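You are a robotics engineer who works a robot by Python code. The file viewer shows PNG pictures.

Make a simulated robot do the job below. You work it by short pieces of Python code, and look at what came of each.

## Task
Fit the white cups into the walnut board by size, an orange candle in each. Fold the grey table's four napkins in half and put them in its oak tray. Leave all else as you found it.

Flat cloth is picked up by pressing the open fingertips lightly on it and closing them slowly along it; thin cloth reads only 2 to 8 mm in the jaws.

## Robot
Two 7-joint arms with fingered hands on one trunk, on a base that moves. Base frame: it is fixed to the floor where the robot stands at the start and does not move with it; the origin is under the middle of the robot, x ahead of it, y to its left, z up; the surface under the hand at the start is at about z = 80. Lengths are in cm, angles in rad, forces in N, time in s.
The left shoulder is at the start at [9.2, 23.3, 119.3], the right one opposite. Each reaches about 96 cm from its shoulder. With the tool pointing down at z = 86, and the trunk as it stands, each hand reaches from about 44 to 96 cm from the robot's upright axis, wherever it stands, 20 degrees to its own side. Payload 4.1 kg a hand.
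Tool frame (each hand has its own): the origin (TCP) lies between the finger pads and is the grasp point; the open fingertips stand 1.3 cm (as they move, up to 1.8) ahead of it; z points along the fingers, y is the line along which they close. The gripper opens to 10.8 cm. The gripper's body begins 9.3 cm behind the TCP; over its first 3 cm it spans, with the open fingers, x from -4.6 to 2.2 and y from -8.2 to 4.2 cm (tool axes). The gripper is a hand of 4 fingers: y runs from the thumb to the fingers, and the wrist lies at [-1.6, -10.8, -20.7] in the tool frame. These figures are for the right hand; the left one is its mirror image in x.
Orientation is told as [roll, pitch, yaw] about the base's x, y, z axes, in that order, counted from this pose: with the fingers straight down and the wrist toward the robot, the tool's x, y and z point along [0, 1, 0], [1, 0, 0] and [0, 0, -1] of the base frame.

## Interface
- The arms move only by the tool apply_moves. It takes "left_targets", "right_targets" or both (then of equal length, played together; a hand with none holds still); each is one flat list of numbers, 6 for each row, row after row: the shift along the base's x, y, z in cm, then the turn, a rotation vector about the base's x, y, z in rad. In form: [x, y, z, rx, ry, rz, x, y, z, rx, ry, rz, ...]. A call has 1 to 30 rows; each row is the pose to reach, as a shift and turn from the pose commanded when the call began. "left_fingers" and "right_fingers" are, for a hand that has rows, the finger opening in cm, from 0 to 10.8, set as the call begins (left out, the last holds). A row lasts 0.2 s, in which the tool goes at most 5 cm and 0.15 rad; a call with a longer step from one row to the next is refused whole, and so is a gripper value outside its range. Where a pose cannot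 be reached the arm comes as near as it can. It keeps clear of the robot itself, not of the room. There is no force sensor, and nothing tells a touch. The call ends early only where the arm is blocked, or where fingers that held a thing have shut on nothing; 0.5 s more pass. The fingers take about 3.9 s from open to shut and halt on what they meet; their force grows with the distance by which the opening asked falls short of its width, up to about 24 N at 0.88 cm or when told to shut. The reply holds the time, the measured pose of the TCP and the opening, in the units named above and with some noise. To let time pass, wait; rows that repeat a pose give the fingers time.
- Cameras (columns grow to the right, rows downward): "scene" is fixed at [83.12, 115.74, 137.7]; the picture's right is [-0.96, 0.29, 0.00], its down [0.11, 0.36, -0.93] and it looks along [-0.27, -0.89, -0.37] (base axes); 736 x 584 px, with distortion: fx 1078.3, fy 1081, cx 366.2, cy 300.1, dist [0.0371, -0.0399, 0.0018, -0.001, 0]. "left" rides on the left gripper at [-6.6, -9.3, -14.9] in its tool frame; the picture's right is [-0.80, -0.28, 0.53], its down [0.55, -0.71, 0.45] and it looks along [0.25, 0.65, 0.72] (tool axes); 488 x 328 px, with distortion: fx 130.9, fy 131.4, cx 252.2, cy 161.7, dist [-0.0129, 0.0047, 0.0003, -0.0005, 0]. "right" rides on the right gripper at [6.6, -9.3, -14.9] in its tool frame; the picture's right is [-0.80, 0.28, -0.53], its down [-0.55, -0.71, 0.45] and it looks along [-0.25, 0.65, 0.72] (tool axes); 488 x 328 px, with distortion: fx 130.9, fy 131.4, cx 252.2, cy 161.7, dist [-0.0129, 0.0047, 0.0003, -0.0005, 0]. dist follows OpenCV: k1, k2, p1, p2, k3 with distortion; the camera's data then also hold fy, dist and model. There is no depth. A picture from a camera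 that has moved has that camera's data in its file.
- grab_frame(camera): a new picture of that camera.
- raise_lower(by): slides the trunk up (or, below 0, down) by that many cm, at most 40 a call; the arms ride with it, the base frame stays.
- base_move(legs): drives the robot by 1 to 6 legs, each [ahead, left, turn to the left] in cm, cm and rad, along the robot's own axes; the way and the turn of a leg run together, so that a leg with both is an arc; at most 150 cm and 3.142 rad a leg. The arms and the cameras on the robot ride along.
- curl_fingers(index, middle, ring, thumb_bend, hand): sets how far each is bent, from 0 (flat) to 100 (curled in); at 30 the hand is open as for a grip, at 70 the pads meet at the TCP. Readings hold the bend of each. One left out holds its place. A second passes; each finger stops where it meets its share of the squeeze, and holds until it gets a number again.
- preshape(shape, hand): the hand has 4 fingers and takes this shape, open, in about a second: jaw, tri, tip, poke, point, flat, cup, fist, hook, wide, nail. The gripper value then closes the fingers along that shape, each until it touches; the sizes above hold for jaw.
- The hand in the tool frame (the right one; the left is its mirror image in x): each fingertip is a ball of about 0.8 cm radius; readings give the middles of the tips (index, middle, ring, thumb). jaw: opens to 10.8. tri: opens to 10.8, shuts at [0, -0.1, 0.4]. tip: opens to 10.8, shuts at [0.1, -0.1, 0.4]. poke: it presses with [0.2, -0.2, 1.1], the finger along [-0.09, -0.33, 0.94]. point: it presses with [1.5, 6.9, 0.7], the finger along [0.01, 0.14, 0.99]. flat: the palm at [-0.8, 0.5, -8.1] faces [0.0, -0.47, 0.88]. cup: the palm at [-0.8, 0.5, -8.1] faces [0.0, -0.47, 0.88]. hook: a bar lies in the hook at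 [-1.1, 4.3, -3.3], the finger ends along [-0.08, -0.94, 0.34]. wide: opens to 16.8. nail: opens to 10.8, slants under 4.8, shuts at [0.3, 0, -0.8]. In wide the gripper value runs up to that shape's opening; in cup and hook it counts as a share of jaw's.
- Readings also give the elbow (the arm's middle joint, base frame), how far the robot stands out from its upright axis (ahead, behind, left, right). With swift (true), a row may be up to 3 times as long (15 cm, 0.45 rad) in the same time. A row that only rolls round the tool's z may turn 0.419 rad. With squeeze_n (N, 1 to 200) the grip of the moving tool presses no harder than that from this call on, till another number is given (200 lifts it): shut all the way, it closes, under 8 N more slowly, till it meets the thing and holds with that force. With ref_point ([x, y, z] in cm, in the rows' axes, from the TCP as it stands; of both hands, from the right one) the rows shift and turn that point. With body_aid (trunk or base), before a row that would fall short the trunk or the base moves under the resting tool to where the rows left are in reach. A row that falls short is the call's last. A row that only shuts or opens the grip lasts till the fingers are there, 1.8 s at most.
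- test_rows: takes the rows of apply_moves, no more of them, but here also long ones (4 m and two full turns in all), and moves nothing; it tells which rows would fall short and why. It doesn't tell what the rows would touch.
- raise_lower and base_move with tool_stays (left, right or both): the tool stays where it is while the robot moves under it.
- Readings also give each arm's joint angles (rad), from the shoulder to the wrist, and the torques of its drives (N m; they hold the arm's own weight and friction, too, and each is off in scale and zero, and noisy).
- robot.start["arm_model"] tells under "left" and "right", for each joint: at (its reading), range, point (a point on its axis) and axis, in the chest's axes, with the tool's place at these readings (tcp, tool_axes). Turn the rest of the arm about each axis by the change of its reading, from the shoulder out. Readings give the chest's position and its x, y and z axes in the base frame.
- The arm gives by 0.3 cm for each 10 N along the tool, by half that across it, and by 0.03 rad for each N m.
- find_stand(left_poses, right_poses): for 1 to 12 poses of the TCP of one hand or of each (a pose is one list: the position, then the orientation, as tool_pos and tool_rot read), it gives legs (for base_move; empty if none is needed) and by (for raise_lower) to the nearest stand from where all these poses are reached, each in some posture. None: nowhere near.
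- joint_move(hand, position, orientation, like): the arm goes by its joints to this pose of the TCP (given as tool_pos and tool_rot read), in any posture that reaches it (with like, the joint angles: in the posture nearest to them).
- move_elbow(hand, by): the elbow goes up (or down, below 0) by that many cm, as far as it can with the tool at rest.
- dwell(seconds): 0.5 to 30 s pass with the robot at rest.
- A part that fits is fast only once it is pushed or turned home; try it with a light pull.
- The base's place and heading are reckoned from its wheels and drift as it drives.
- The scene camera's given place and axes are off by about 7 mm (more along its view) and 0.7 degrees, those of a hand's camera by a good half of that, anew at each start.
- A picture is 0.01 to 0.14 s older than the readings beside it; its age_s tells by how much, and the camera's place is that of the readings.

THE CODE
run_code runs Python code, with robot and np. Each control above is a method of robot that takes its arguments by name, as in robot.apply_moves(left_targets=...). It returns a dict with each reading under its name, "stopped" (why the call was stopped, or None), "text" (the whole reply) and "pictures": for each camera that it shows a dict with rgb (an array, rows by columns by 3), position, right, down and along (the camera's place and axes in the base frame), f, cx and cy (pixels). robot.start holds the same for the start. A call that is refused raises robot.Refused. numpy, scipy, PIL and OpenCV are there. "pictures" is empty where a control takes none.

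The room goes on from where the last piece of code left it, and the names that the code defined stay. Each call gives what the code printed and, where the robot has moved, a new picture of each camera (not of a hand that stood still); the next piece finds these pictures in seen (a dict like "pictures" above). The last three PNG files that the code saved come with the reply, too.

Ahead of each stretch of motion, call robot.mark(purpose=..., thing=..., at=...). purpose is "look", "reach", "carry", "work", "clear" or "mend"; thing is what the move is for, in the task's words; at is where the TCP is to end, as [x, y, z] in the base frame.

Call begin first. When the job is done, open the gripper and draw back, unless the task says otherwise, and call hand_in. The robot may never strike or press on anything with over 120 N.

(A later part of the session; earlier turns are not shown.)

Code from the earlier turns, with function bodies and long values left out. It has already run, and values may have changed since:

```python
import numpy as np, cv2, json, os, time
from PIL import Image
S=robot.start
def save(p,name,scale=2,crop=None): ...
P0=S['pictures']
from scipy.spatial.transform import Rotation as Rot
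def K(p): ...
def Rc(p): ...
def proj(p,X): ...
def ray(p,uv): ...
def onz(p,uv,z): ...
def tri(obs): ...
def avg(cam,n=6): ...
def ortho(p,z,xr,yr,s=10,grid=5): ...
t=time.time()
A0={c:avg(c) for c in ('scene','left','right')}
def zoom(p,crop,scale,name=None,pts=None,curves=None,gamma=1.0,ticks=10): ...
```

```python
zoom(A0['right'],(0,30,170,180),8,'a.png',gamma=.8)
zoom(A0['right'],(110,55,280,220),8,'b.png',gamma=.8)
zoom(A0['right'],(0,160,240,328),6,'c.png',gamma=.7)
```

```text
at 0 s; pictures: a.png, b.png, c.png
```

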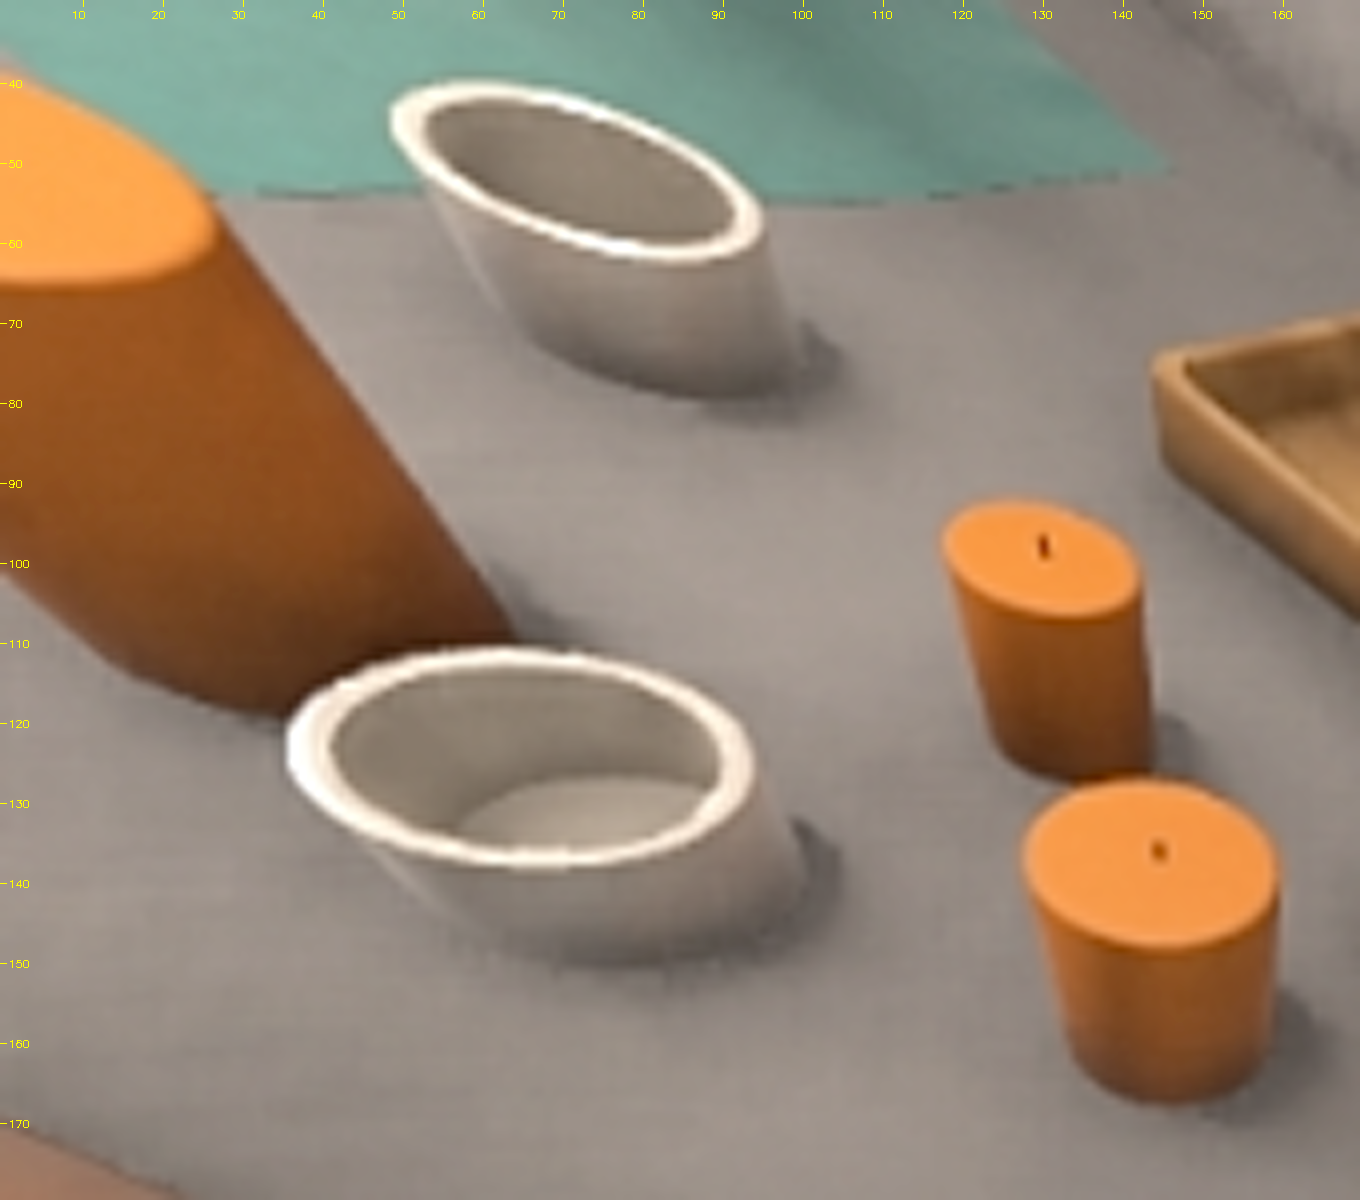

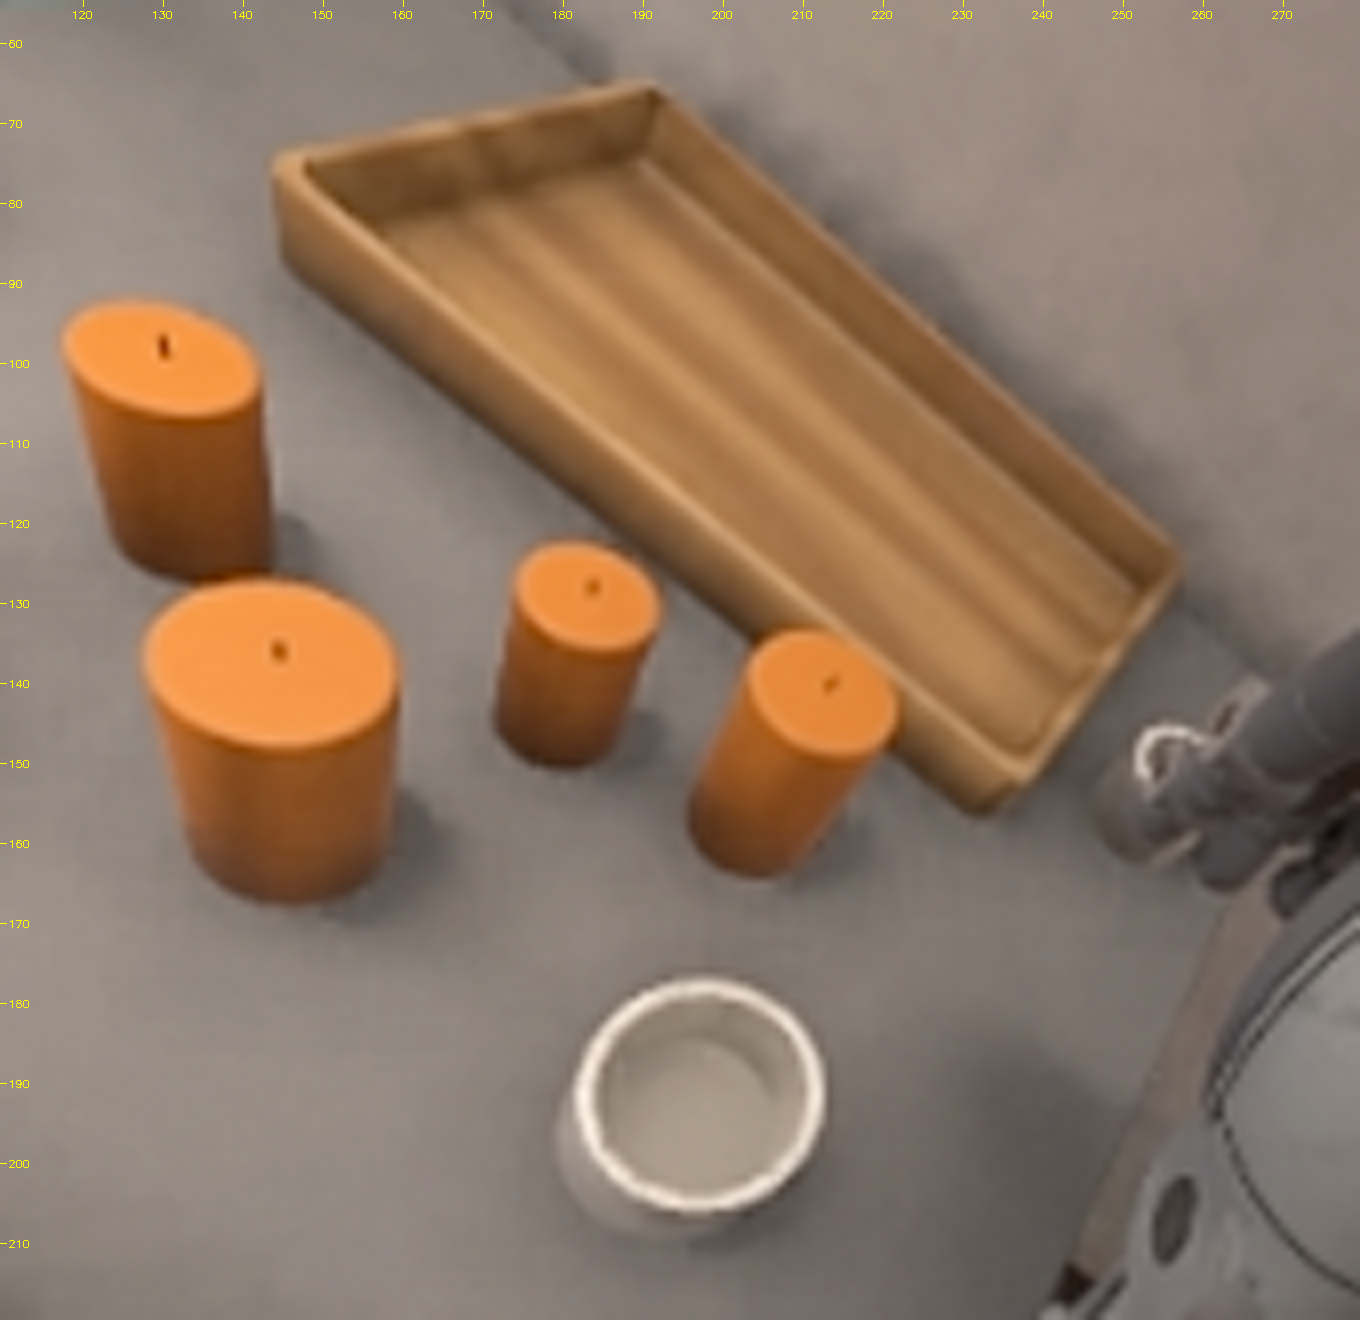

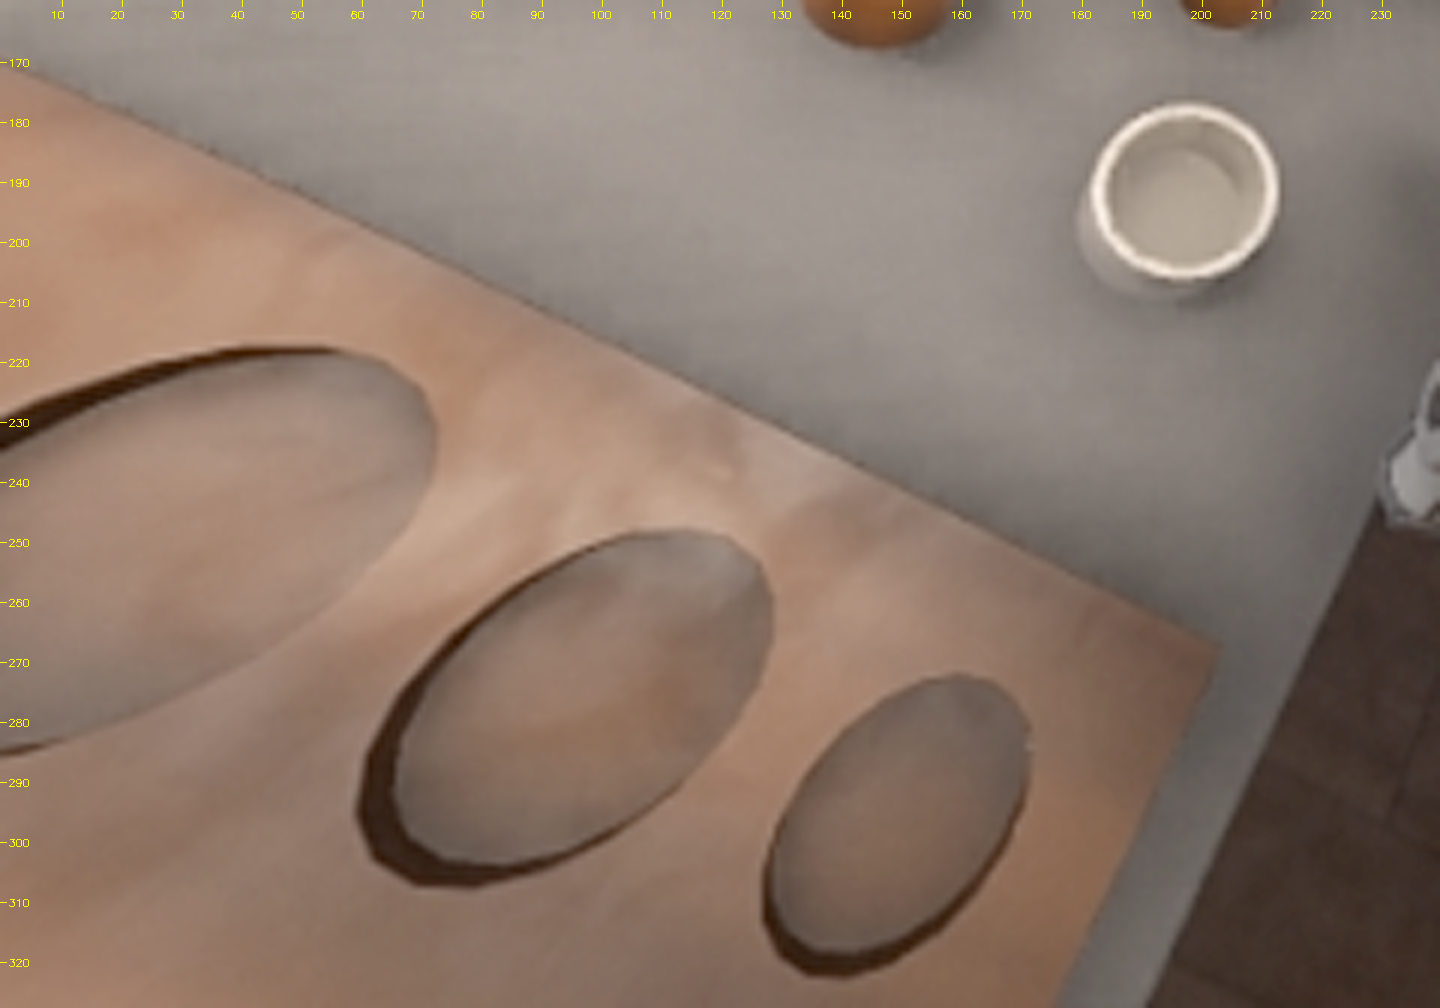

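```python
from scipy.ndimage import map_coordinates, gaussian_filter
Z=lambda px,crop,s: (np.array(px,float)+.5)/s+np.array(crop)-.5
PAR={};PRI={}
def addp(n,v,sig=None,mean=None):
    PAR[n]=np.atleast_1d(np.array(v,float))
    if sig is not None: PRI[n]=(PAR[n].copy() if mean is None else np.atleast_1d(np.array(mean,float)),np.broadcast_to(np.array(sig,float),PAR[n].shape).copy())
addp('cam_scene',np.zeros(6),[.7,.7,1.2,.012,.012,.012])
addp('cam_left',np.zeros(6),[.35,.35,.5,.007,.007,.007])
addp('cam_right',np.zeros(6),[.35,.35,.5,.007,.007,.007])
addp('z0',80,1.0)
VIEW={}
def addview(n,p,cam,ep=None,sig=(.05,.001)):
    VIEW[n]=dict(p=p,cam=cam,ep=ep)
    if cam!='scene': addp('v_'+n,np.zeros(6),[sig[0]]*3+[sig[1]]*3)
def fixcam(p,cam,ep=None,P=None,dv=None):
    P=P or PAR; d=P['cam_'+cam]
    if dv is not None: d=d+dv
    R=Rc(p); pos=p['position']+d[:3]@R; R=Rot.from_rotvec(d[3:]).as_matrix().T@R
    if ep:
        e=P['ep_'+ep]; Q=Rot.from_rotvec([0,0,e[2]]).as_matrix(); c=np.array([40,-30,0.])
        pos=Q@(pos-c)+c+[e[0],e[1],0]; R=R@Q.T
    q=dict(p); q.update(position=pos,right=R[0],down=R[1],along=R[2]); return q
def cam(n,P=None):
    P=P or PAR; v=VIEW[n]; return fixcam(v['p'],v['cam'],v['ep'],P,P.get('v_'+n))
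addview('s0',A0['scene'],'scene');addview('r0',A0['right'],'right');addview('l0',A0['left'],'left')
# objects: x,y,r,h
for n,v in dict(K1=(41,-17.5,2.5,10),K2=(48,-27.5,1.8,7),K3=(42,-36,2.2,8.5),K4=(49,-38.5,1.8,7),K5=(50,-45.5,2.2,8.5),
                C1=(52.5,-12.5,2.6,4.2),C2=(32,-9.5,2.2,4.2),C3=(39.5,-25,2.5,4.2),C4=(39.5,-49,2.9,4.2),C5=(61,-57,2.2,4.2)).items(): addp(n,v,[5,5,1,2])
for n,v in dict(H1=(25,-19,2.4),H2=(25,-27,2.8),H3=(25,-35,3.1),H4=(24,-44,2.9),H5=(23.5,-51.5,2.5)).items(): addp(n,v,[5,5,1])
addp('hb',2.7,1); addp('hd',1.2,1)
def circ(name,P=None):
    P=P or PAR; o,_,w=name.partition('.'); v=P[o]; z0=P['z0'][0]
    if o[0]=='H': return np.array([v[0],v[1],z0+P['hb'][0]-(P['hd'][0] if w=='b' else 0)]),v[2]
    r=v[2]
    if o[0]=='C' and w=='b': r=r+.2
    return np.array([v[0],v[1],z0+(0 if w=='b' else v[3])]),r
def point(name,P=None):
    P=P or PAR
    if name.split('.')[0][0] in 'KCH': return circ(name,P)[0]
    v=P[name]
    if len(v)==3: return v
    return np.r_[v,P['z0'][0]+(P['hb'][0] if name[0]=='B' else (0.1 if name[0]=='N' else 0))]
OP=[];OC={}
def resid_circ(c,C,r,uv,rays_n):
    d=rays_n@Rc(c); t=(C[2]-c['position'][2])/d[:,2]; X=c['position']+d*t[:,None]
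    e=(X-C)[:,:2]; e/=np.linalg.norm(e,axis=1,keepdims=True)
    X0=C+r*np.c_[e,np.zeros(len(e))]; T=np.c_[-e[:,1],e[:,0],np.zeros(len(e))]
    u=proj(c,np.r_[X0,X0+.01*T]); u0=u[:len(e)]; tt=u[len(e):]-u0; tt/=np.linalg.norm(tt,axis=1,keepdims=True)
    return (uv-u0)[:,0]*tt[:,1]-(uv-u0)[:,1]*tt[:,0]
def normpts(p,uv):
    n=cv2.undistortPointsIter(np.asarray(uv,float).reshape(-1,1,2),K(p),np.array(p['dist'],float),None,None,(3,100,1e-9)).reshape(-1,2)
    return np.c_[n,np.ones(len(n))]
def addc(v,name,uv,sig=.5): 
    uv=np.asarray(uv,float).reshape(-1,2); OC[(v,name)]=(uv,normpts(VIEW[v]['p'],uv),sig)
from scipy.sparse import lil_matrix
def solve(free=None,verbose=True):
    names=[n for n in PAR if free is None or n in free]
    off=np.cumsum([0]+[len(PAR[n]) for n in names]); idx={n:slice(off[i],off[i+1]) for i,n in enumerate(names)}
    blocks=[]
    def deps(v,name):
        return [k for k in ['cam_'+VIEW[v]['cam'],'v_'+v,'ep_'+str(VIEW[v]['ep']),name.split('.')[0],'z0','hb','hd'] if k in idx]
    for v,name,uv,sig in OP:
        if deps(v,name): blocks.append(('p',v,name,uv,sig,2))
    for (v,name),(uv,rn,sig) in OC.items():
        if deps(v,name): blocks.append(('c',v,name,(uv,rn),sig,len(uv)))
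    def un(x):
        P=dict(PAR); P.update({n:x[idx[n]] for n in names}); return P
    vs=set(b[1] for b in blocks)
    def fun(x):
        P=un(x); cs={v:cam(v,P) for v in vs}; out=[]
        for k,v,name,d,sig,m in blocks:
            if k=='p': out.append((proj(cs[v],point(name,P))-d)/sig)
            else: out.append(resid_circ(cs[v],*circ(name,P),*d)/sig)
        for n in names:
            if n in PRI: out.append((P[n]-PRI[n][0])/PRI[n][1])
        return np.nan_to_num(np.concatenate(out),nan=50)
    x0=np.concatenate([PAR[n] for n in names]); m=len(fun(x0)); Sp=lil_matrix((m,len(x0)),dtype=int); i=0
    for k,v,name,d,sig,mm in blocks:
        for n in deps(v,name): Sp[i:i+mm,idx[n]]=1
        i+=mm
    for n in names:
        if n in PRI: Sp[i:i+len(PAR[n]),idx[n]]=1; i+=len(PAR[n])
    from scipy.optimize._numdiff import approx_derivative, group_columns
    Sp=Sp.tocsr(); gr=group_columns(Sp)
    x=x0
    for it in range(8):
        r=fun(x); J=approx_derivative(fun,x,method='2-point',abs_step=1e-5,f0=r,sparsity=(Sp,gr)).toarray()
        w=1/np.sqrt(np.maximum(1,np.abs(r)/1.5)); 
        dx=np.linalg.lstsq(J*w[:,None],-r*w,rcond=None)[0]; x=x+dx
        if np.abs(dx).max()<2e-3: break
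    PAR.update({n:x[idx[n]].copy() for n in names}); r=fun(x)
    sd=np.sqrt(np.diag(np.linalg.pinv((J*w[:,None]).T@(J*w[:,None])))); 
    global SD; SD={n:sd[idx[n]] for n in names}
    if verbose:
        i=0; bad=[]
        for k,v,name,d,sig,mm in blocks:
            e=np.sqrt(np.mean(r[i:i+mm]**2))*sig; i+=mm
            if e>.5: bad.append((v,name,round(float(e),2)))
        print('it',it,'rms',np.sqrt(np.mean(r**2)).round(2),'bad',bad)
def show(pre=None):
    for n in PAR:
        if not n.startswith('v_') and (pre is None or n.startswith(pre)): print(n,PAR[n].round(3),'+-',SD.get(n,np.zeros(1)).round(3))
np.set_printoptions(suppress=True,linewidth=160)
a=lambda px:Z(px,(255,195),8); b=lambda px:Z(px,(375,195),8); c_=lambda px:Z(px,(100,195),8)
for n,uv in dict(K5=a((197,105)),K4=a((308,276)),K2=a((498,447)),K3=a((717,210)),K1=a((1057,421)),C1=a((463,917)),C2=b((724,832)),C5=c_((812,168)),
   H5=b((383,176)),H4=b((478,280)),H3=b((591,405)),H2=b((715,543)),H1=b((835,678))).items(): OP.append(('s0',n,uv,1.))
for n,uv in {'K4.b':[a((312,642))],'K2.b':[a((502,835))],'K3.b':[a((718,658))],'K1.b':[a((1055,1003))],'K5.b':[a((190,540))],'C1.b':[a((468,1213))],'C2.b':[b((718,1113))],
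  'K4':[a((213,278)),a((405,274))],'K2':[a((397,449)),a((600,446))],'K3':[a((603,211)),a((832,210))],'K1':[a((910,421)),a((1205,421))],'K5':[a((313,104))],
  'C1':[a((308,920)),a((617,915))],'C2':[b((594,830)),b((853,835))],'C5':[c_((706,171)),c_((917,165))],'C4':[a((514,220)),a((640,173)),a((590,255))],'C3':[a((877,590)),a((905,560)),a((905,615))],
  'H5':[b((266,176)),b((500,177))],'H4':[b((340,279)),b((616,282))],'H3':[b((430,403)),b((753,408))],'H2':[b((564,540)),b((866,546))],'H1':[b((696,675)),b((976,682))]}.items(): addc('s0',n,uv,.7)
ra=lambda px:Z(px,(0,30),8); rb=lambda px:Z(px,(110,55),8); rc=lambda px:Z(px,(0,160),6)
for n,uv in dict(K2=ra((1044,560)),K3=ra((1157,862)),K4=rb((588,596)),K5=rb((823,693)),C4=rb((700,1095))).items(): OP.append(('r0',n,uv,1.))
for n,uv in {'C1':[ra((408,125)),ra((500,92)),ra((748,218)),ra((660,251))],'C3':[ra((312,745)),ra((510,658)),ra((738,765)),ra((545,858))],'C4':[rb((584,1095)),rb((815,1090)),rb((702,987)),rb((698,1203))],
  'C5':[rb((1143,765)),rb((1172,733))],'K2.b':[ra((1030,765))],'K3.b':[rb((290,903))],'K4.b':[rb((560,767))],'K5.b':[rb((755,877))],'K1.b':[ra((260,715)),ra((130,675))],'K1':[ra((60,285)),ra((218,225)),ra((100,120))],
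  'H5':[rc((960,674)),rc((1032,750)),rc((840,978)),rc((762,900))],'H4':[rc((680,529)),rc((774,610)),rc((460,886)),rc((357,805))],'H3':[rc((300,345)),rc((438,440)),rc((20,752)),rc((20,402))]}.items(): addc('r0',n,uv,.7)
addp('B1',(29,-56),5); addp('B2',(18,-55),5); addp('B3',(21,-13),5); addp('T1',(29,-56),5);
OP+= [('s0','B1',b((90,123)),.7),('r0','B1',rc((1222,648)),.7),('s0','B2',b((547,95)),.7),('s0','B3',b((1207,760)),.7)]
PAR.pop('T1');PRI.pop('T1')
# green napkin corners
addp('Ng1',(73,-10),5);addp('Ng2',(48,-7),5);addp('Ng3',(52,17),5);addp('Np3',(52,21),5)
l3=lambda px:Z(px,(0,0),3)
OP+=[('r0','Ng1',ra((1175,170)),1),('l0','Ng1',l3((973,514)),1),('l0','Ng2',l3((1229,926)),1),('l0','Ng3',l3((803,957)),1),('l0','Np3',l3((766,968)),1),
     ('s0','Ng1',np.array([157.7,362]),1),('s0','Ng2',a((800,1249)),1),('s0','Ng3',np.array([387.5,443.5]),1),('s0','Np3',np.array([397,458.3]),1)]
addc('l0','C1',[l3((1206,770)),l3((1255,728)),l3((1402,840)),l3((1350,876))],.7)
t=time.time(); solve(); show(); print(time.time()-t)
```

```text
it 7 rms 0.27 bad [('r0', 'C4', 0.63), ('r0', 'K2.b', 0.94)]
cam_scene [-0.064 -0.469  0.038  0.003 -0.005 -0.004] +- [0.539 0.495 0.996 0.003 0.003 0.004]
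cam_left [-0.086  0.313  0.308  0.    -0.001  0.007] +- [0.296 0.272 0.339 0.006 0.006 0.006]
cam_right [0.163 0.01  0.074 0.003 0.003 0.001] +- [0.29  0.301 0.348 0.004 0.005 0.004]
z0 [80.315] +- [0.361]
K1 [ 40.888 -18.519   2.521   9.72 ] +- [0.297 0.31  0.049 0.128]
K2 [ 48.477 -28.204   1.8     6.76 ] +- [0.312 0.31  0.069 0.147]
K3 [ 42.151 -36.275   2.163   8.254] +- [0.316 0.305 0.072 0.163]
K4 [ 49.548 -38.924   1.816   6.776] +- [0.325 0.322 0.074 0.163]
K5 [ 50.209 -45.631   2.211   8.27 ] +- [0.353 0.34  0.149 0.176]
C1 [ 52.848 -12.967   2.571   4.088] +- [0.3   0.305 0.033 0.118]
C2 [ 32.143 -10.888   2.183   4.132] +- [0.341 0.428 0.07  0.177]
C3 [ 39.364 -25.807   2.529   4.025] +- [0.306 0.292 0.042 0.093]
C4 [ 39.968 -49.19    2.905   4.051] +- [0.335 0.327 0.064 0.116]
C5 [ 60.932 -58.788   2.189   3.981] +- [0.378 0.449 0.087 0.206]
H1 [ 26.185 -20.531   2.528] +- [0.37  0.532 0.074]
H2 [ 25.671 -27.922   2.848] +- [0.375 0.555 0.078]
H3 [ 25.113 -36.063   3.254] +- [0.333 0.302 0.042]
H4 [ 24.586 -44.273   2.885] +- [0.345 0.316 0.039]
H5 [ 24.109 -51.667   2.539] +- [0.358 0.344 0.041]
hb [2.809] +- [0.138]
hd [1.2] +- [1.]
B1 [ 28.918 -57.298] +- [0.36  0.383]
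B2 [ 18.65  -56.361] +- [0.433 0.598]
B3 [ 21.406 -14.881] +- [0.389 0.466]
Ng1 [ 73.525 -10.903] +- [0.371 0.35 ]
Ng2 [48.713 -7.361] +- [0.31  0.329]
Ng3 [51.827 17.175] +- [0.323 0.416]
Np3 [51.826 20.483] +- [0.327 0.431]
0.952526330947876
at 0 s; pictures: none, as the robot has not moved
```

```python
AM=S['arm_model']
R0=np.array([[0,1,0],[1,0,0],[0,0,-1.]]).T   # columns: tool x,y,z at zero rot
def Rtool(rpy): return Rot.from_euler('xyz',rpy).as_matrix()@R0
def rpy_of(R): return Rot.from_matrix(R@R0.T).as_euler('xyz')
def rod(a,t):
    Kx=np.array([[0,-a[2],a[1]],[a[2],0,-a[0]],[-a[1],a[0],0]]); return np.eye(3)+np.sin(t)*Kx+(1-np.cos(t))*Kx@Kx
for h in AM:
    m=AM[h]; m['ax']=np.array(m['axis'])/np.linalg.norm(m['axis'],axis=1,keepdims=True); m['pt']=np.array(m['point']); m['rg']=np.array(m['range'])
    u,s_,vt=np.linalg.svd(np.array(m['tool_axes']).T); m['R']=u@vt
def fk(h,q):
    m=AM[h]; R=np.eye(3); t=np.zeros(3); pts=[];axs=[]
    for i in range(7):
        pts.append(R@m['pt'][i]+t); axs.append(R@m['ax'][i])
        Ri=rod(m['ax'][i],q[i]-m['at'][i]); t=t+R@(m['pt'][i]-Ri@m['pt'][i]); R=R@Ri
    return R@m['tcp']+t,R@m['R'],np.array(pts),np.array(axs)
def ik(h,p,R,q0,mid=0.0,it=60):
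    m=AM[h]; q=np.array(q0,float); lo=m['rg'][:,0]+.03; hi=m['rg'][:,1]-.03
    for k in range(it):
        pp,RR,pts,axs=fk(h,q); e=np.r_[(p-pp)/30,Rot.from_matrix(R@RR.T).as_rotvec()]
        if np.linalg.norm(e)<1e-3 and (mid==0 or k>30): break
        J=np.r_[np.cross(axs,pp-pts).T/30,axs.T]; fr=np.ones(7)
        for _ in range(3):
            Jf=J*fr; Ji=Jf.T@np.linalg.inv(Jf@Jf.T+1e-3*np.eye(6)); dq=Ji@e
            if mid and k<it-15:
                c=(2*q-lo-hi)/(hi-lo); dq+=(np.diag(fr)-Ji@Jf)@(-mid*c**5)
            bad=((q<=lo)&(dq<0))|((q>=hi)&(dq>0))
            if not bad.any(): break
            fr[bad]=0
        dq*=min(1,.3/np.abs(dq).max()); q=np.clip(q+dq,lo,hi)
    return q,np.linalg.norm(e),pts
def tochest(p,R,base,cz):
    Q=Rot.from_rotvec([0,0,base[2]]).as_matrix()
    return Q.T@(np.array(p)-[base[0],base[1],cz])-[.7,0,0],Q.T@R
T={n:np.r_[PAR[n][:2],83.5 if n[0]=='C' else (85 if n[0]=='H' else 87)] for n in PAR if n[0] in 'CKH'}
print(robot.find_stand(right_poses=[list(T[n])+[0,0,-.1] for n in ('C1','C2','C4','C5','H1','H3','H5')]+[[26,-20.5,100,0,0,-.1],[24,-52,100,0,0,-.1]])['text'])
for base,cz in [((-15,-10,0),125),((-20,-10,0),117.3),((-22,-15,0),117.3),((-22,-15,0),125),((-25,-20,0),117.3)]:
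    print(base,cz)
    for n in ('C1','C2','C4','C5','H1','H3','H5'):
        q,e,pts=ik('right',*tochest(T[n],Rtool([0,0,-.1]),base,cz),AM['right']['at'],mid=.5)
        print('  ',n,q.round(2),round(e,3),'elbow',(pts[3]+[base[0],base[1],cz]).round(0))
```

```text
legs: [[0.0, -7.5, 0.0]]
by: -40.0
(-15, -10, 0) 125
   C1 [-1.12  2.54  0.99  2.11 -2.33  0.62 -1.26] 1.017 elbow [ 13. -58. 144.]
   C2 [ 1.59  0.37 -1.93  1.97 -2.39  1.34 -0.83] 0.0 elbow [ 32. -33. 127.]
   C4 [-1.12  2.54  0.46  1.98 -2.7   0.39 -1.06] 0.299 elbow [ 13. -59. 143.]
   C5 [-1.12  2.54  0.46  1.55 -2.38  0.08 -1.42] 0.66 elbow [ 13. -59. 143.]
   H1 [ 1.48  0.6  -1.94  2.3  -2.56  1.51 -0.79] 0.001 elbow [ 31. -43. 125.]
   H3 [ 0.4   1.22 -0.86  2.44 -2.74  1.37 -1.76] 0.0 elbow [  4. -68. 113.]
   H5 [-0.26  1.48 -0.24  2.22 -2.52  0.82 -2.1 ] 0.001 elbow [-10. -72. 121.]
(-20, -10, 0) 117.3
   C1 [-1.12  2.54  1.07  2.   -2.17  0.63 -1.44] 0.945 elbow [  8. -58. 136.]
   C2 [-1.12  2.54  1.06  2.16 -2.01  0.62 -1.48] 0.732 elbow [  8. -58. 137.]
   C4 [-1.12  2.54  0.55  1.78 -2.19  0.31 -1.57] 0.159 elbow [  8. -59. 135.]
   C5 [-1.12  2.54  0.36  1.44 -0.82  0.04 -2.97] 0.59 elbow [  8. -59. 135.]
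   H1 [-1.12  2.54  1.    2.33 -2.22  0.8  -1.25] 0.437 elbow [  8. -58. 136.]
   H3 [ 0.78  1.33 -1.    2.41 -2.47  1.35 -1.7 ] 0.001 elbow [  5. -68. 114.]
   H5 [ 0.08  1.69 -0.43  2.21 -2.28  0.81 -2.06] 0.0 elbow [-10. -72. 121.]
(-22, -15, 0) 117.3
   C1 [-1.12  2.54  1.09  1.97 -2.11  0.57 -1.49] 1.076 elbow [  6. -63. 136.]
   C2 [-1.12  2.54  1.09  2.14 -1.98  0.59 -1.5 ] 0.865 elbow [  6. -62. 137.]
   C4 [-1.12  2.54  0.64  1.81 -2.12  0.37 -1.62] 0.24 elbow [  6. -64. 135.]
   C5 [-1.12  2.54  0.48  1.39 -0.82  0.22 -2.97] 0.654 elbow [  6. -64. 135.]
   H1 [-1.12  2.54  1.05  2.3  -2.15  0.77 -1.3 ] 0.561 elbow [  6. -63. 136.]
   H3 [-1.12  2.54  0.85  2.29 -2.35  0.78 -1.22] 0.224 elbow [  6. -63. 136.]
   H5 [ 0.35  1.56 -0.62  2.25 -2.34  1.01 -2.  ] 0.0 elbow [ -8. -76. 117.]
(-22, -15, 0) 125
   C1 [-1.12  2.54  0.95  1.88 -2.04  0.35 -1.6 ] 1.227 elbow [  6. -63. 144.]
   C2 [-1.12  2.54  1.04  2.3  -2.32  0.67 -1.15] 1.011 elbow [  6. -63. 144.]
   C4 [-1.12  2.54  0.57  1.88 -2.4   0.35 -1.35] 0.442 elbow [  6. -64. 143.]
   C5 [-1.12  2.54  0.4   1.46 -0.81  0.13 -2.97] 0.823 elbow [  6. -64. 143.]
   H1 [ 1.51  0.55 -1.86  2.06 -2.45  1.37 -0.95] 0.001 elbow [ 24. -45. 126.]
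   H3 [ 0.93  1.1  -1.33  2.26 -2.66  1.35 -1.52] 0.001 elbow [ 10. -68. 118.]
   H5 [ 0.26  1.4  -0.66  2.17 -2.53  0.98 -2.  ] 0.001 elbow [ -8. -76. 118.]
(-25, -20, 0) 117.3
   C1 [-1.12  2.54  1.11  1.94 -2.06  0.53 -1.53] 1.232 elbow [  3. -68. 136.]
   C2 [-1.12  2.54  1.18  2.25 -2.18  0.71 -1.25] 1.009 elbow [  3. -68. 137.]
   C4 [-1.12  2.54  0.71  1.81 -2.05  0.41 -1.68] 0.353 elbow [  3. -68. 136.]
   C5 [-1.12  2.54  0.53  1.41 -0.81  0.23 -2.97] 0.749 elbow [  3. -69. 135.]
   H1 [-1.12  2.54  1.09  2.17 -1.98  0.65 -1.49] 0.704 elbow [  3. -68. 137.]
   H3 [-1.12  2.54  0.92  2.23 -2.24  0.74 -1.31] 0.344 elbow [  3. -68. 136.]
   H5 [-1.12  2.54  0.67  2.17 -2.49  0.67 -1.19] 0.055 elbow [  3. -68. 136.]
at 0 s; pictures: scene
```

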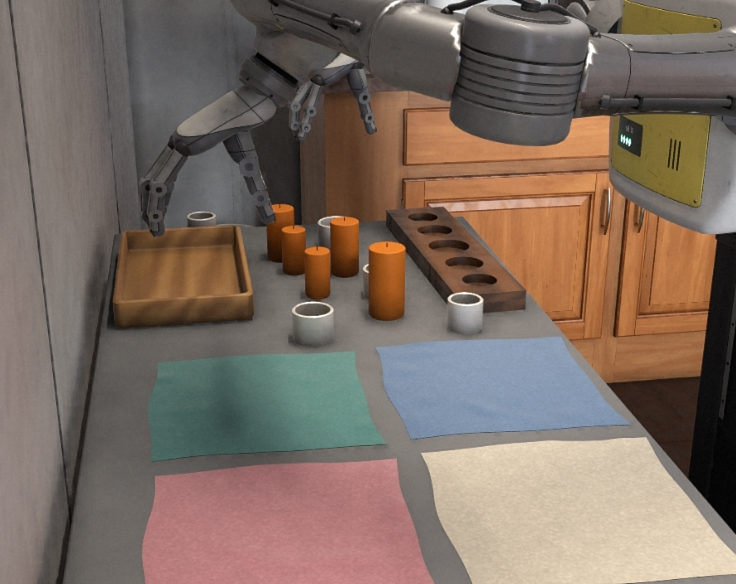

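```python
QS=np.array([1.0,1.0,-1.2,1.9,-2.2,1.2,-1.6])
def margin(h,q): return np.min(np.minimum(q-AM[h]['rg'][:,0],AM[h]['rg'][:,1]-q))
for base,cz in [((-15,-10,0),117.3),((-20,-10,0),117.3),((-22,-15,0),117.3),((-22,-15,0),125),((-25,-20,0),117.3),((-20,-25,0),117.3)]:
    print(base,cz)
    for n in ('C1','C2','C4','C5','H1','H3','H5'):
        q,e,pts=ik('right',*tochest(T[n],Rtool([0,0,-.1]),base,cz),QS,mid=.5)
        print('  ',n,q.round(2),round(e,3),'m',round(margin('right',q),2),'elbow',(pts[3]+[base[0],base[1],cz]).round(0))
r=robot.test_rows(right_targets=[20,10,0,0,0,0, 20,10,-14,0,0,0, 15,30,-5,0,0,0, 15,30,-14,0,0,0, 7,20,-5,0,0,0, 7,20,-13,0,0,0, 7,45,-5,0,0,0,7,45,-13,0,0,0])
print(r['text'])
```

```text
(-15, -10, 0) 117.3
   C1 [ 1.59  0.57 -1.75  1.47 -2.14  1.03 -1.53] 0.0 m 0.72 elbow [ 31. -40. 122.]
   C2 [ 1.75  0.44 -1.88  2.07 -2.24  1.33 -0.85] 0.0 m 0.45 elbow [ 32. -34. 126.]
   C4 [ 0.92  1.52 -1.25  1.96 -2.26  0.8  -2.02] 0.0 m 0.56 elbow [  7. -69. 120.]
   C5 [ 1.06  1.15 -1.3   0.96 -1.57  0.63 -2.97] 0.001 m 0.03 elbow [ 18. -63. 114.]
   H1 [ 1.68  0.66 -1.89  2.41 -2.37  1.48 -0.76] 0.001 m 0.11 elbow [ 30. -42. 126.]
   H3 [ 0.13  1.   -0.21  2.48 -2.51  1.63 -2.19] 0.052 m 0.03 elbow [  1. -67. 101.]
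   H5 [ 0.21  1.86 -0.7   2.36 -2.46  0.71 -1.78] 0.001 m 0.16 elbow [ -5. -71. 127.]
(-20, -10, 0) 117.3
   C1 [ 1.57  0.52 -1.74  1.26 -2.06  0.95 -1.7 ] 0.0 m 0.81 elbow [ 27. -38. 121.]
   C2 [ 1.7   0.51 -1.83  1.94 -2.24  1.27 -1.03] 0.0 m 0.57 elbow [ 27. -37. 125.]
   C4 [ 1.09  1.43 -1.41  1.8  -2.18  0.74 -2.08] 0.0 m 0.68 elbow [  6. -68. 120.]
   C5 [ 1.08  1.04 -1.23  0.78 -1.65  0.67 -2.97] 0.089 m 0.03 elbow [ 16. -60. 115.]
   H1 [ 1.6   0.77 -1.79  2.29 -2.37  1.41 -1.  ] 0.001 m 0.23 elbow [ 24. -47. 124.]
   H3 [ 0.91  1.35 -1.15  2.41 -2.47  1.31 -1.63] 0.001 m 0.1 elbow [  6. -67. 116.]
   H5 [ 0.44  1.76 -0.85  2.23 -2.34  0.75 -1.94] 0.001 m 0.28 elbow [ -8. -71. 124.]
(-22, -15, 0) 117.3
   C1 [ 1.58  0.38 -1.74  1.07 -1.98  0.94 -1.77] 0.0 m 0.78 elbow [ 25. -38. 120.]
   C2 [ 1.73  0.39 -1.83  1.78 -2.16  1.23 -1.07] 0.0 m 0.7 elbow [ 25. -37. 125.]
   C4 [ 1.16  1.32 -1.44  1.79 -2.23  0.83 -1.98] 0.0 m 0.64 elbow [  7. -71. 120.]
   C5 [ 1.17  0.94 -1.35  0.72 -1.57  0.65 -2.97] 0.031 m 0.03 elbow [ 17. -61. 113.]
   H1 [ 1.69  0.62 -1.83  2.15 -2.29  1.35 -0.96] 0.0 m 0.36 elbow [ 24. -46. 126.]
   H3 [ 1.2   1.19 -1.44  2.36 -2.46  1.36 -1.44] 0.001 m 0.16 elbow [ 12. -67. 118.]
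   H5 [ 0.59  1.62 -0.9   2.27 -2.36  0.95 -1.9 ] 0.001 m 0.25 elbow [ -6. -76. 120.]
(-22, -15, 0) 125
   C1 [ 1.48  0.29 -1.78  0.94 -2.05  0.85 -1.74] 0.0 m 0.69 elbow [ 25. -36. 122.]
   C2 [ 1.6   0.31 -1.89  1.68 -2.29  1.2  -1.02] 0.0 m 0.58 elbow [ 25. -35. 127.]
   C4 [ 1.02  1.22 -1.41  1.7  -2.38  0.78 -1.92] 0.0 m 0.48 elbow [  9. -70. 122.]
   C5 [ 1.05  0.85 -1.26  0.61 -1.67  0.57 -2.97] 0.078 m 0.03 elbow [ 17. -60. 118.]
   H1 [ 1.55  0.54 -1.9   2.06 -2.44  1.34 -0.91] 0.0 m 0.42 elbow [ 25. -44. 127.]
   H3 [ 1.02  1.1  -1.44  2.26 -2.66  1.33 -1.44] 0.001 m 0.21 elbow [ 11. -67. 120.]
   H5 [ 0.35  1.44 -0.78  2.17 -2.54  0.95 -1.93] 0.001 m 0.32 elbow [ -6. -76. 120.]
(-25, -20, 0) 117.3
   C1 [ 1.57  0.21 -1.71  0.76 -1.89  0.92 -1.94] 0.0 m 0.61 elbow [ 22. -37. 117.]
   C2 [ 1.74  0.29 -1.82  1.57 -2.09  1.18 -1.17] 0.0 m 0.69 elbow [ 21. -38. 124.]
   C4 [ 1.27  1.19 -1.51  1.72 -2.23  0.88 -1.91] 0.0 m 0.64 elbow [  9. -72. 120.]
   C5 [ 1.22  0.81 -1.37  0.58 -1.57  0.67 -2.97] 0.026 m 0.03 elbow [ 17. -62. 113.]
   H1 [ 1.73  0.51 -1.83  1.97 -2.21  1.29 -1.01] 0.0 m 0.54 elbow [ 21. -46. 127.]
   H3 [ 1.41  1.01 -1.61  2.24 -2.41  1.34 -1.31] 0.001 m 0.27 elbow [ 14. -66. 121.]
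   H5 [ 0.84  1.47 -1.09  2.25 -2.39  1.09 -1.81] 0.001 m 0.27 elbow [ -3. -79. 118.]
(-20, -25, 0) 117.3
   C1 [ 1.62  0.15 -1.74  0.88 -1.93  1.   -1.75] 0.0 m 0.56 elbow [ 26. -39. 118.]
   C2 [ 1.81  0.14 -1.82  1.57 -2.03  1.23 -1.06] 0.0 m 0.54 elbow [ 25. -37. 125.]
   C4 [ 1.25  1.16 -1.48  1.93 -2.34  1.05 -1.71] 0.0 m 0.52 elbow [ 15. -76. 119.]
   C5 [ 1.3   0.93 -1.57  0.95 -1.71  0.65 -2.57] 0.001 m 0.43 elbow [ 20. -70. 117.]
   H1 [ 1.85  0.31 -1.86  1.98 -2.12  1.3  -0.81] 0.0 m 0.54 elbow [ 26. -42. 129.]
   H3 [ 1.6   0.77 -1.8   2.32 -2.38  1.43 -0.97] 0.001 m 0.19 elbow [ 24. -62. 124.]
   H5 [ 0.84  1.37 -1.09  2.44 -2.48  1.32 -1.65] 0.001 m 0.08 elbow [  5. -83. 116.]
right hand would fall short: row 1, 2, 4, 5, 7, 8 (row 1: joint 2, 5 at its end (1 is at the shoulder); short by 14.3 cm and 0.0 rad; another posture of the arm reaches the last pose; with body_aid the robot looks for a place from which the rows are in reach)
right fingertips at the last pose, as now bent (base frame): [[51.7, -8.5, 84.9], [51.8, -10.4, 84.9], [51.8, -12.2, 85.3], [39.5, -10.1, 85.1]]
at 0 s; pictures: scene
```

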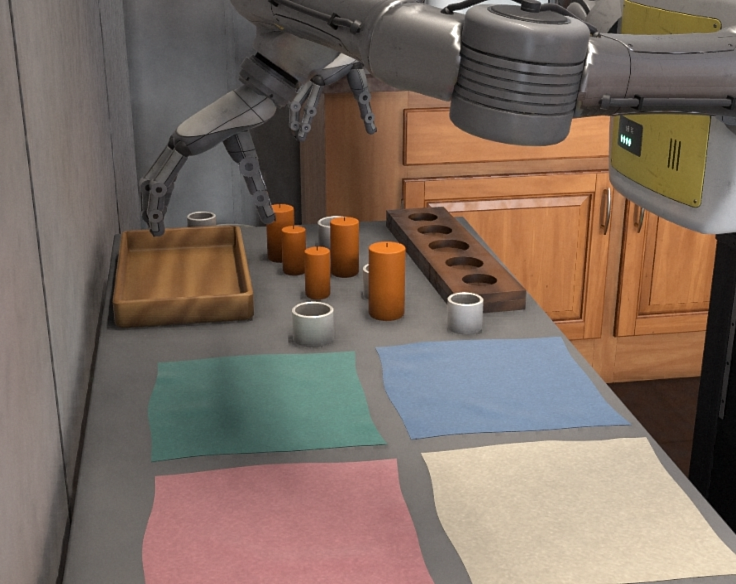

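```python
poses=[(T['C1'],-.1),(T['C2'],-.1),(T['C5'],-.45),(T['H1'],-.1),(T['H3'],-.1),(T['H5'],-.1),(T['H2']+[0,0,14],-.1),(T['H3']+[0,0,16],-.1),(T['H5']+[0,0,12],-.1),(T['C1']+[0,0,14],-.1)]
out=[]
t=time.time()
for bx in (-20,-24,-28):
  for by in (-12,-18,-24):
    for cz in (117.3,124):
        ms=[]
        for p,y in poses:
            q,e,pts=ik('right',*tochest(p,Rtool([0,0,y]),(bx,by,0),cz),QS,mid=.5,it=45)
            ms.append(margin('right',q) if e<.005 else -e)
        print(bx,by,cz,np.round(ms,2))
print(time.time()-t)
```

```text
-20 -12 117.3 [0.82 0.61 0.56 0.26 0.1  0.25 0.1  0.07 0.21 0.91]
-20 -12 124 [0.75 0.54 0.51 0.34 0.18 0.33 0.1  0.05 0.21 0.87]
-20 -18 117.3 [0.74 0.7  0.78 0.37 0.11 0.15 0.17 0.08 0.11 0.86]
-20 -18 124 [0.66 0.63 0.73 0.46 0.19 0.23 0.17 0.06 0.11 0.8 ]
-20 -24 117.3 [0.58 0.56 0.92 0.51 0.18 0.08 0.27 0.13 0.04 0.7 ]
-20 -24 124 [0.5  0.49 0.81 0.59 0.26 0.17 0.28 0.12 0.05 0.65]
-24 -12 117.3 [0.83 0.66 0.3  0.37 0.22 0.35 0.22 0.19 0.32 0.92]
-24 -12 124 [0.75 0.55 0.05 0.4  0.26 0.4  0.22 0.17 0.32 0.88]
-24 -18 117.3 [0.68 0.73 0.55 0.47 0.23 0.26 0.28 0.2  0.22 0.8 ]
-24 -18 124 [0.6  0.64 0.37 0.5  0.27 0.32 0.29 0.18 0.23 0.75]
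-24 -24 117.3 [0.52 0.59 0.65 0.6  0.29 0.2  0.38 0.25 0.16 0.64]
-24 -24 124 [0.42 0.52 0.49 0.6  0.33 0.26 0.39 0.24 0.17 0.59]
-28 -12 117.3 [ 0.75  0.69 -0.06  0.48  0.34  0.46  0.35  0.31  0.43  0.87]
-28 -12 124 [ 0.61  0.58 -0.13  0.42  0.31  0.45  0.35  0.3   0.43  0.82]
-28 -18 117.3 [ 0.57  0.74 -0.02  0.58  0.35  0.38  0.4   0.32  0.34  0.71]
-28 -18 124 [ 0.38  0.67 -0.09  0.51  0.32  0.37  0.41  0.31  0.35  0.67]
-28 -24 117.3 [0.24 0.6  0.18 0.71 0.4  0.32 0.49 0.37 0.28 0.47]
-28 -24 124 [-0.19  0.53 -0.04  0.6   0.37  0.32  0.5   0.36  0.29  0.42]
1.2180755138397217
at 0 s; pictures: none, as the robot has not moved
```

```python
LAST={}
def brief(r,hands=('left','right')):
    LAST.update({k:v for k,v in r.items() if k not in('pictures','text')})
    s='t=%.1f stopped=%s base=%s'%(r.get('time_s',0),r.get('stopped'),r.get('robot x, y, heading'))
    for h in hands:
        if h+'_tool_pos' in r: s+='\n %s pos %s rot %s open %s bend %s q %s'%(h,r[h+'_tool_pos'],r[h+'_tool_rot'],r[h+'_opening'],r[h+'_bend'],np.round(r[h+'_joint angles'],2))
    print(s)
robot.mark(purpose='reach',thing='white cups (stand within reach of cups and board)',at=[14.8,-72.5,98.2])
r=robot.base_move(legs=[[-24,-18,0]])
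print(r['text']); brief(r)
```

```text
time_s: 2.6
left_tool_pos: [42.93, -17.91, 102.31]
left_tool_rot: [0.004, 0.002, 0.002]
left_opening: 10.76
left_shape: jaw
left_bend: [30.0, 30.0, 30.0, 30.0]
left_fingertips: [[-0.95, 6.09, 0.45], [1.03, 6.2, 0.41], [2.77, 6.17, -0.04], [0.71, -6.13, 0.14]]
left_joint angles: [1.541, 0.67, -1.162, 1.543, -2.094, 1.443, -1.95]
left_joint torques: [28.26, 6.44, 14.13, -0.78, 0.15, -0.61, 0.02]
left_elbow: [21.4, 15.4, 122.8]
right_tool_pos: [14.29, -72.92, 98.21]
right_tool_rot: [0.003, 0.002, 0.0]
right_opening: 10.79
right_shape: jaw
right_bend: [30.0, 30.0, 30.0, 30.0]
right_fingertips: [[0.92, 6.14, 0.45], [-1.05, 6.12, 0.44], [-2.79, 6.17, -0.06], [-0.68, -6.13, 0.25]]
right_joint angles: [-0.166, 2.562, -0.672, 2.059, -2.311, -0.239, -1.702]
right_joint torques: [9.56, 16.56, 4.99, -3.87, 0.12, -0.05, 0.13]
right_elbow: [-11.6, -65.2, 147.6]
trunk travel left (down, up): [-68.0, 26.0]
robot x, y, heading: [-24.54, -18.32, 0.003]
stands out: [76.0, 29.0, 41.0, 62.0]
chest position: [-24.11, -18.68, 117.29]
chest axes: [[1.0, 0.0009, -0.0036], [-0.0009, 1.0, 0.0015], [0.0036, -0.0015, 1.0]]
t=2.6 stopped=None base=[-24.54, -18.32, 0.003]
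 left pos [42.93, -17.91, 102.31] rot [0.004, 0.002, 0.002] open 10.76 bend [30.0, 30.0, 30.0, 30.0] q [ 1.54  0.67 -1.16  1.54 -2.09  1.44 -1.95]
 right pos [14.29, -72.92, 98.21] rot [0.003, 0.002, 0.0] open 10.79 bend [30.0, 30.0, 30.0, 30.0] q [-0.17  2.56 -0.67  2.06 -2.31 -0.24 -1.7 ]
at 3 s; pictures: scene, right, left
```

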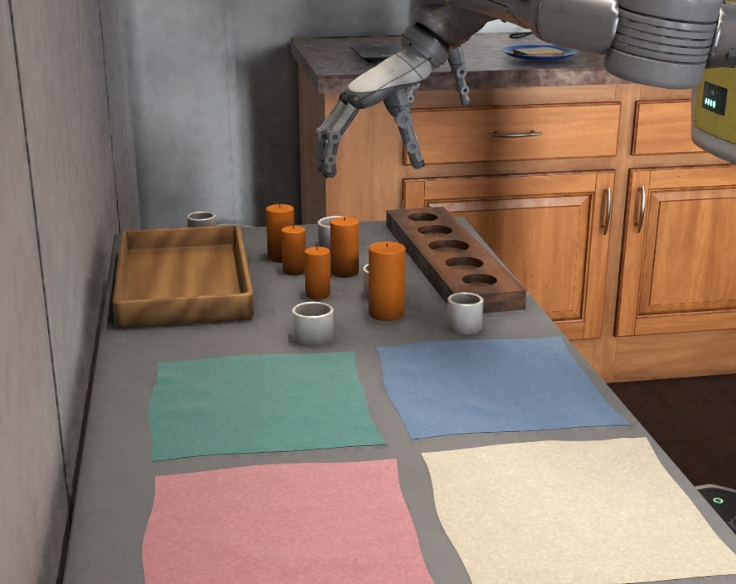

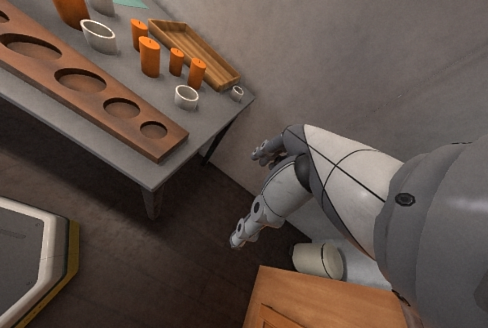

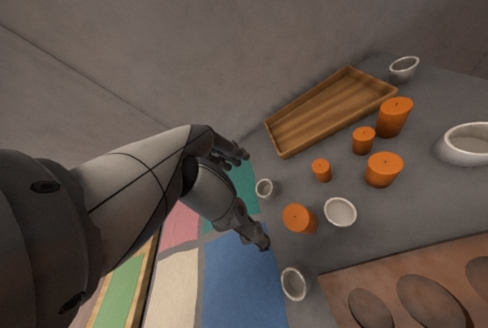

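```python
A1={c:avg(c,4) for c in ('scene','left','right')}
addp('ep_e0',[0,0,0],[.7,.7,.01])
VIEW['r0']['ep']='e0';VIEW['l0']['ep']='e0'
addview('r1',A1['right'],'right');addview('l1',A1['left'],'left');addview('s1',A1['scene'],'scene')
OBJ=['K1','K2','K3','K4','K5','C1','C2','C3','C4','C5']
def occluded(c,X,skip,objs=None):
    occ=np.zeros(len(X),bool); o=c['position']; z0=PAR['z0'][0]
    ts=np.linspace(0.02,14,60); D=o-X; D/=np.linalg.norm(D,axis=1,keepdims=True)
    ts=np.linspace(0.3,45,150)
    Q=X[:,None,:]+D[:,None,:]*ts[None,:,None]
    for n in (OBJ if objs is None else objs):
        if n==skip: continue
        v=PAR[n]; rr=v[2]+(.2 if n[0]=='C' else 0)+.25
        occ|=((np.hypot(Q[...,0]-v[0],Q[...,1]-v[1])<rr)&(Q[...,2]<z0+v[3]+.25)).any(1)
    return occ
def edges(c,C,r,kind,w=2.5,n=48,mask=None,occ=None,ax=None):
    th=np.arange(n)*2*np.pi/n
    e=np.c_[np.cos(th),np.sin(th),0*th]
    if ax is not None: e=e@ax.T
    X=C+r*e; u=proj(c,X); tt=np.roll(u,-1,0)-np.roll(u,1,0); L=np.linalg.norm(tt,axis=1); tt/=L[:,None]
    nn=np.c_[tt[:,1],-tt[:,0]]; nn*=np.sign(np.nansum(nn*(u-proj(c,C))))
    im=c['rgb'].astype(float); H,W=im.shape[:2]
    ok=np.isfinite(u).all(1)&np.isfinite(nn).all(1)&(u[:,0]>w+2)&(u[:,0]<W-w-3)&(u[:,1]>w+2)&(u[:,1]<H-w-3)
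    if occ is not None: ok&=~occ(X)
    s=np.arange(-w-2,w+2.01,.125); out=[];wi=np.abs(s)<=w
    for i in np.where(ok)[0]:
        if mask is not None and mask[int(u[i,1]),int(u[i,0])]: continue
        pr=0
        for k in (-.5,0,.5):
            q=u[i]+s[:,None]*nn[i]+k*tt[i]
            pr=pr+np.stack([map_coordinates(im[...,ch],[q[:,1],q[:,0]],order=1) for ch in range(3)],1)/3
        pr=gaussian_filter(pr,(3,0))
        if kind=='ridge':
            g=pr[:,1:].mean(1); j=np.argmax(np.where(wi,g,-1))
            if abs(s[j])>w-.2: continue
            lo=g[:j].min(); hi=g[j:].min(); 
            if g[j]-lo<25 or g[j]-hi<25 or pr[j,2]<.7*pr[j,0]: continue
            a_=j
            while a_>0 and g[a_]>(g[j]+lo)/2: a_-=1
            b_=j
            while b_<len(s)-1 and g[b_]>(g[j]+hi)/2: b_+=1
            sa=np.interp((g[j]+lo)/2,g[a_:a_+2],s[a_:a_+2]); sb=np.interp((g[j]+hi)/2,g[b_-1:b_+1][::-1],s[b_-1:b_+1][::-1])
            out.append(u[i]+(sa+sb)/2*nn[i]); continue
        if kind=='top': g=-np.gradient(pr[:,0])*8; thr=10
        elif kind=='or': g=-np.gradient(pr[:,0]-pr[:,2])*8; thr=10
        elif kind=='hole': g=np.gradient(pr[:,0])*8; thr=7
        elif kind=='in': g=-np.gradient(pr[:,0])*8; thr=7
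        j=np.argmax(np.where(wi,g,-1e9))
        if g[j]<thr or abs(s[j])>w-.2: continue
        if kind in('top','or'):
            pin=pr[max(j-14,0)]
            if pin[0]<1.8*pin[2] or (kind=='top' and pin[0]<150): continue
        m=(np.abs(s-s[j])<1.01); ww=np.maximum(g[m]-.6*g[j],0)
        out.append(u[i]+(ww@s[m]/ww.sum())*nn[i])
    return np.array(out).reshape(-1,2)
def handmask(camn):
    m=np.zeros((328,488),np.uint8)
    poly=np.array([(488,130),(440,138),(400,157),(305,119),(283,121),(244,148),(244,170),(262,174),(248,198),(225,236),(230,252),(265,250),(292,224),(315,200),(375,268),(420,328),(488,328)])
    if camn=='left': poly=np.c_[500-poly[:,0],poly[:,1]+1]; poly[0,0]=0;poly[-1,0]=0
    cv2.fillPoly(m,[poly.astype(np.int32)],1); return m>0
def autoobs(v,names,w=2.5,mask=None,sig=.6,objs=None):
    c=cam(v)
    if mask is None and VIEW[v]['cam']!='scene': mask=handmask(VIEW[v]['cam'])
    for n in names:
        C,r=circ(n); kind={'C':'ridge','K':'top','H':'hole'}[n[0]]
        if n.endswith('.b'): kind='in' if n[0]=='H' else 'or'
        def oc(X):
            o=occluded(c,X,n.split('.')[0],objs)
            if n.endswith('.b'):
                D=c['position']-X
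                if n[0]=='K': o|=np.sum((X-C)[:,:2]*D[:,:2],1)/r/np.linalg.norm(D[:,:2],axis=1)<.3
                else: Y=X+D/D[:,2:]*PAR['hd'][0]; o|=np.hypot(*(Y-C)[:,:2].T)>r-.45
            return o
        uv=edges(c,C,r,kind,w=w,n=32,mask=mask,occ=oc)
        if len(uv)>=4: addc(v,n,uv,sig)
        else: OC.pop((v,n),None)
def overlay(v,crop,scale,name,names=None,gamma=.8):
    c=cam(v); th=np.linspace(0,2*np.pi,60); cs=[]
    for n in (names or OBJ+HOLES):
        C,r=circ(n); cs.append(proj(c,C+r*np.c_[np.cos(th),np.sin(th),0*th]))
    pts=[d[0] for (vv,n),d in OC.items() if vv==v]
    zoom(c,crop,scale,name,np.concatenate(pts) if pts else None,cs,gamma,ticks=20)
HOLES=['H1','H2','H3','H4','H5']
for v in ('r1','l1'): autoobs(v,OBJ+HOLES,w=4)
overlay('r1',(0,0,270,200),5,'a.png');overlay('l1',(240,40,488,328),5,'b.png')
```

```text
at 3 s; pictures: a.png, b.png
```

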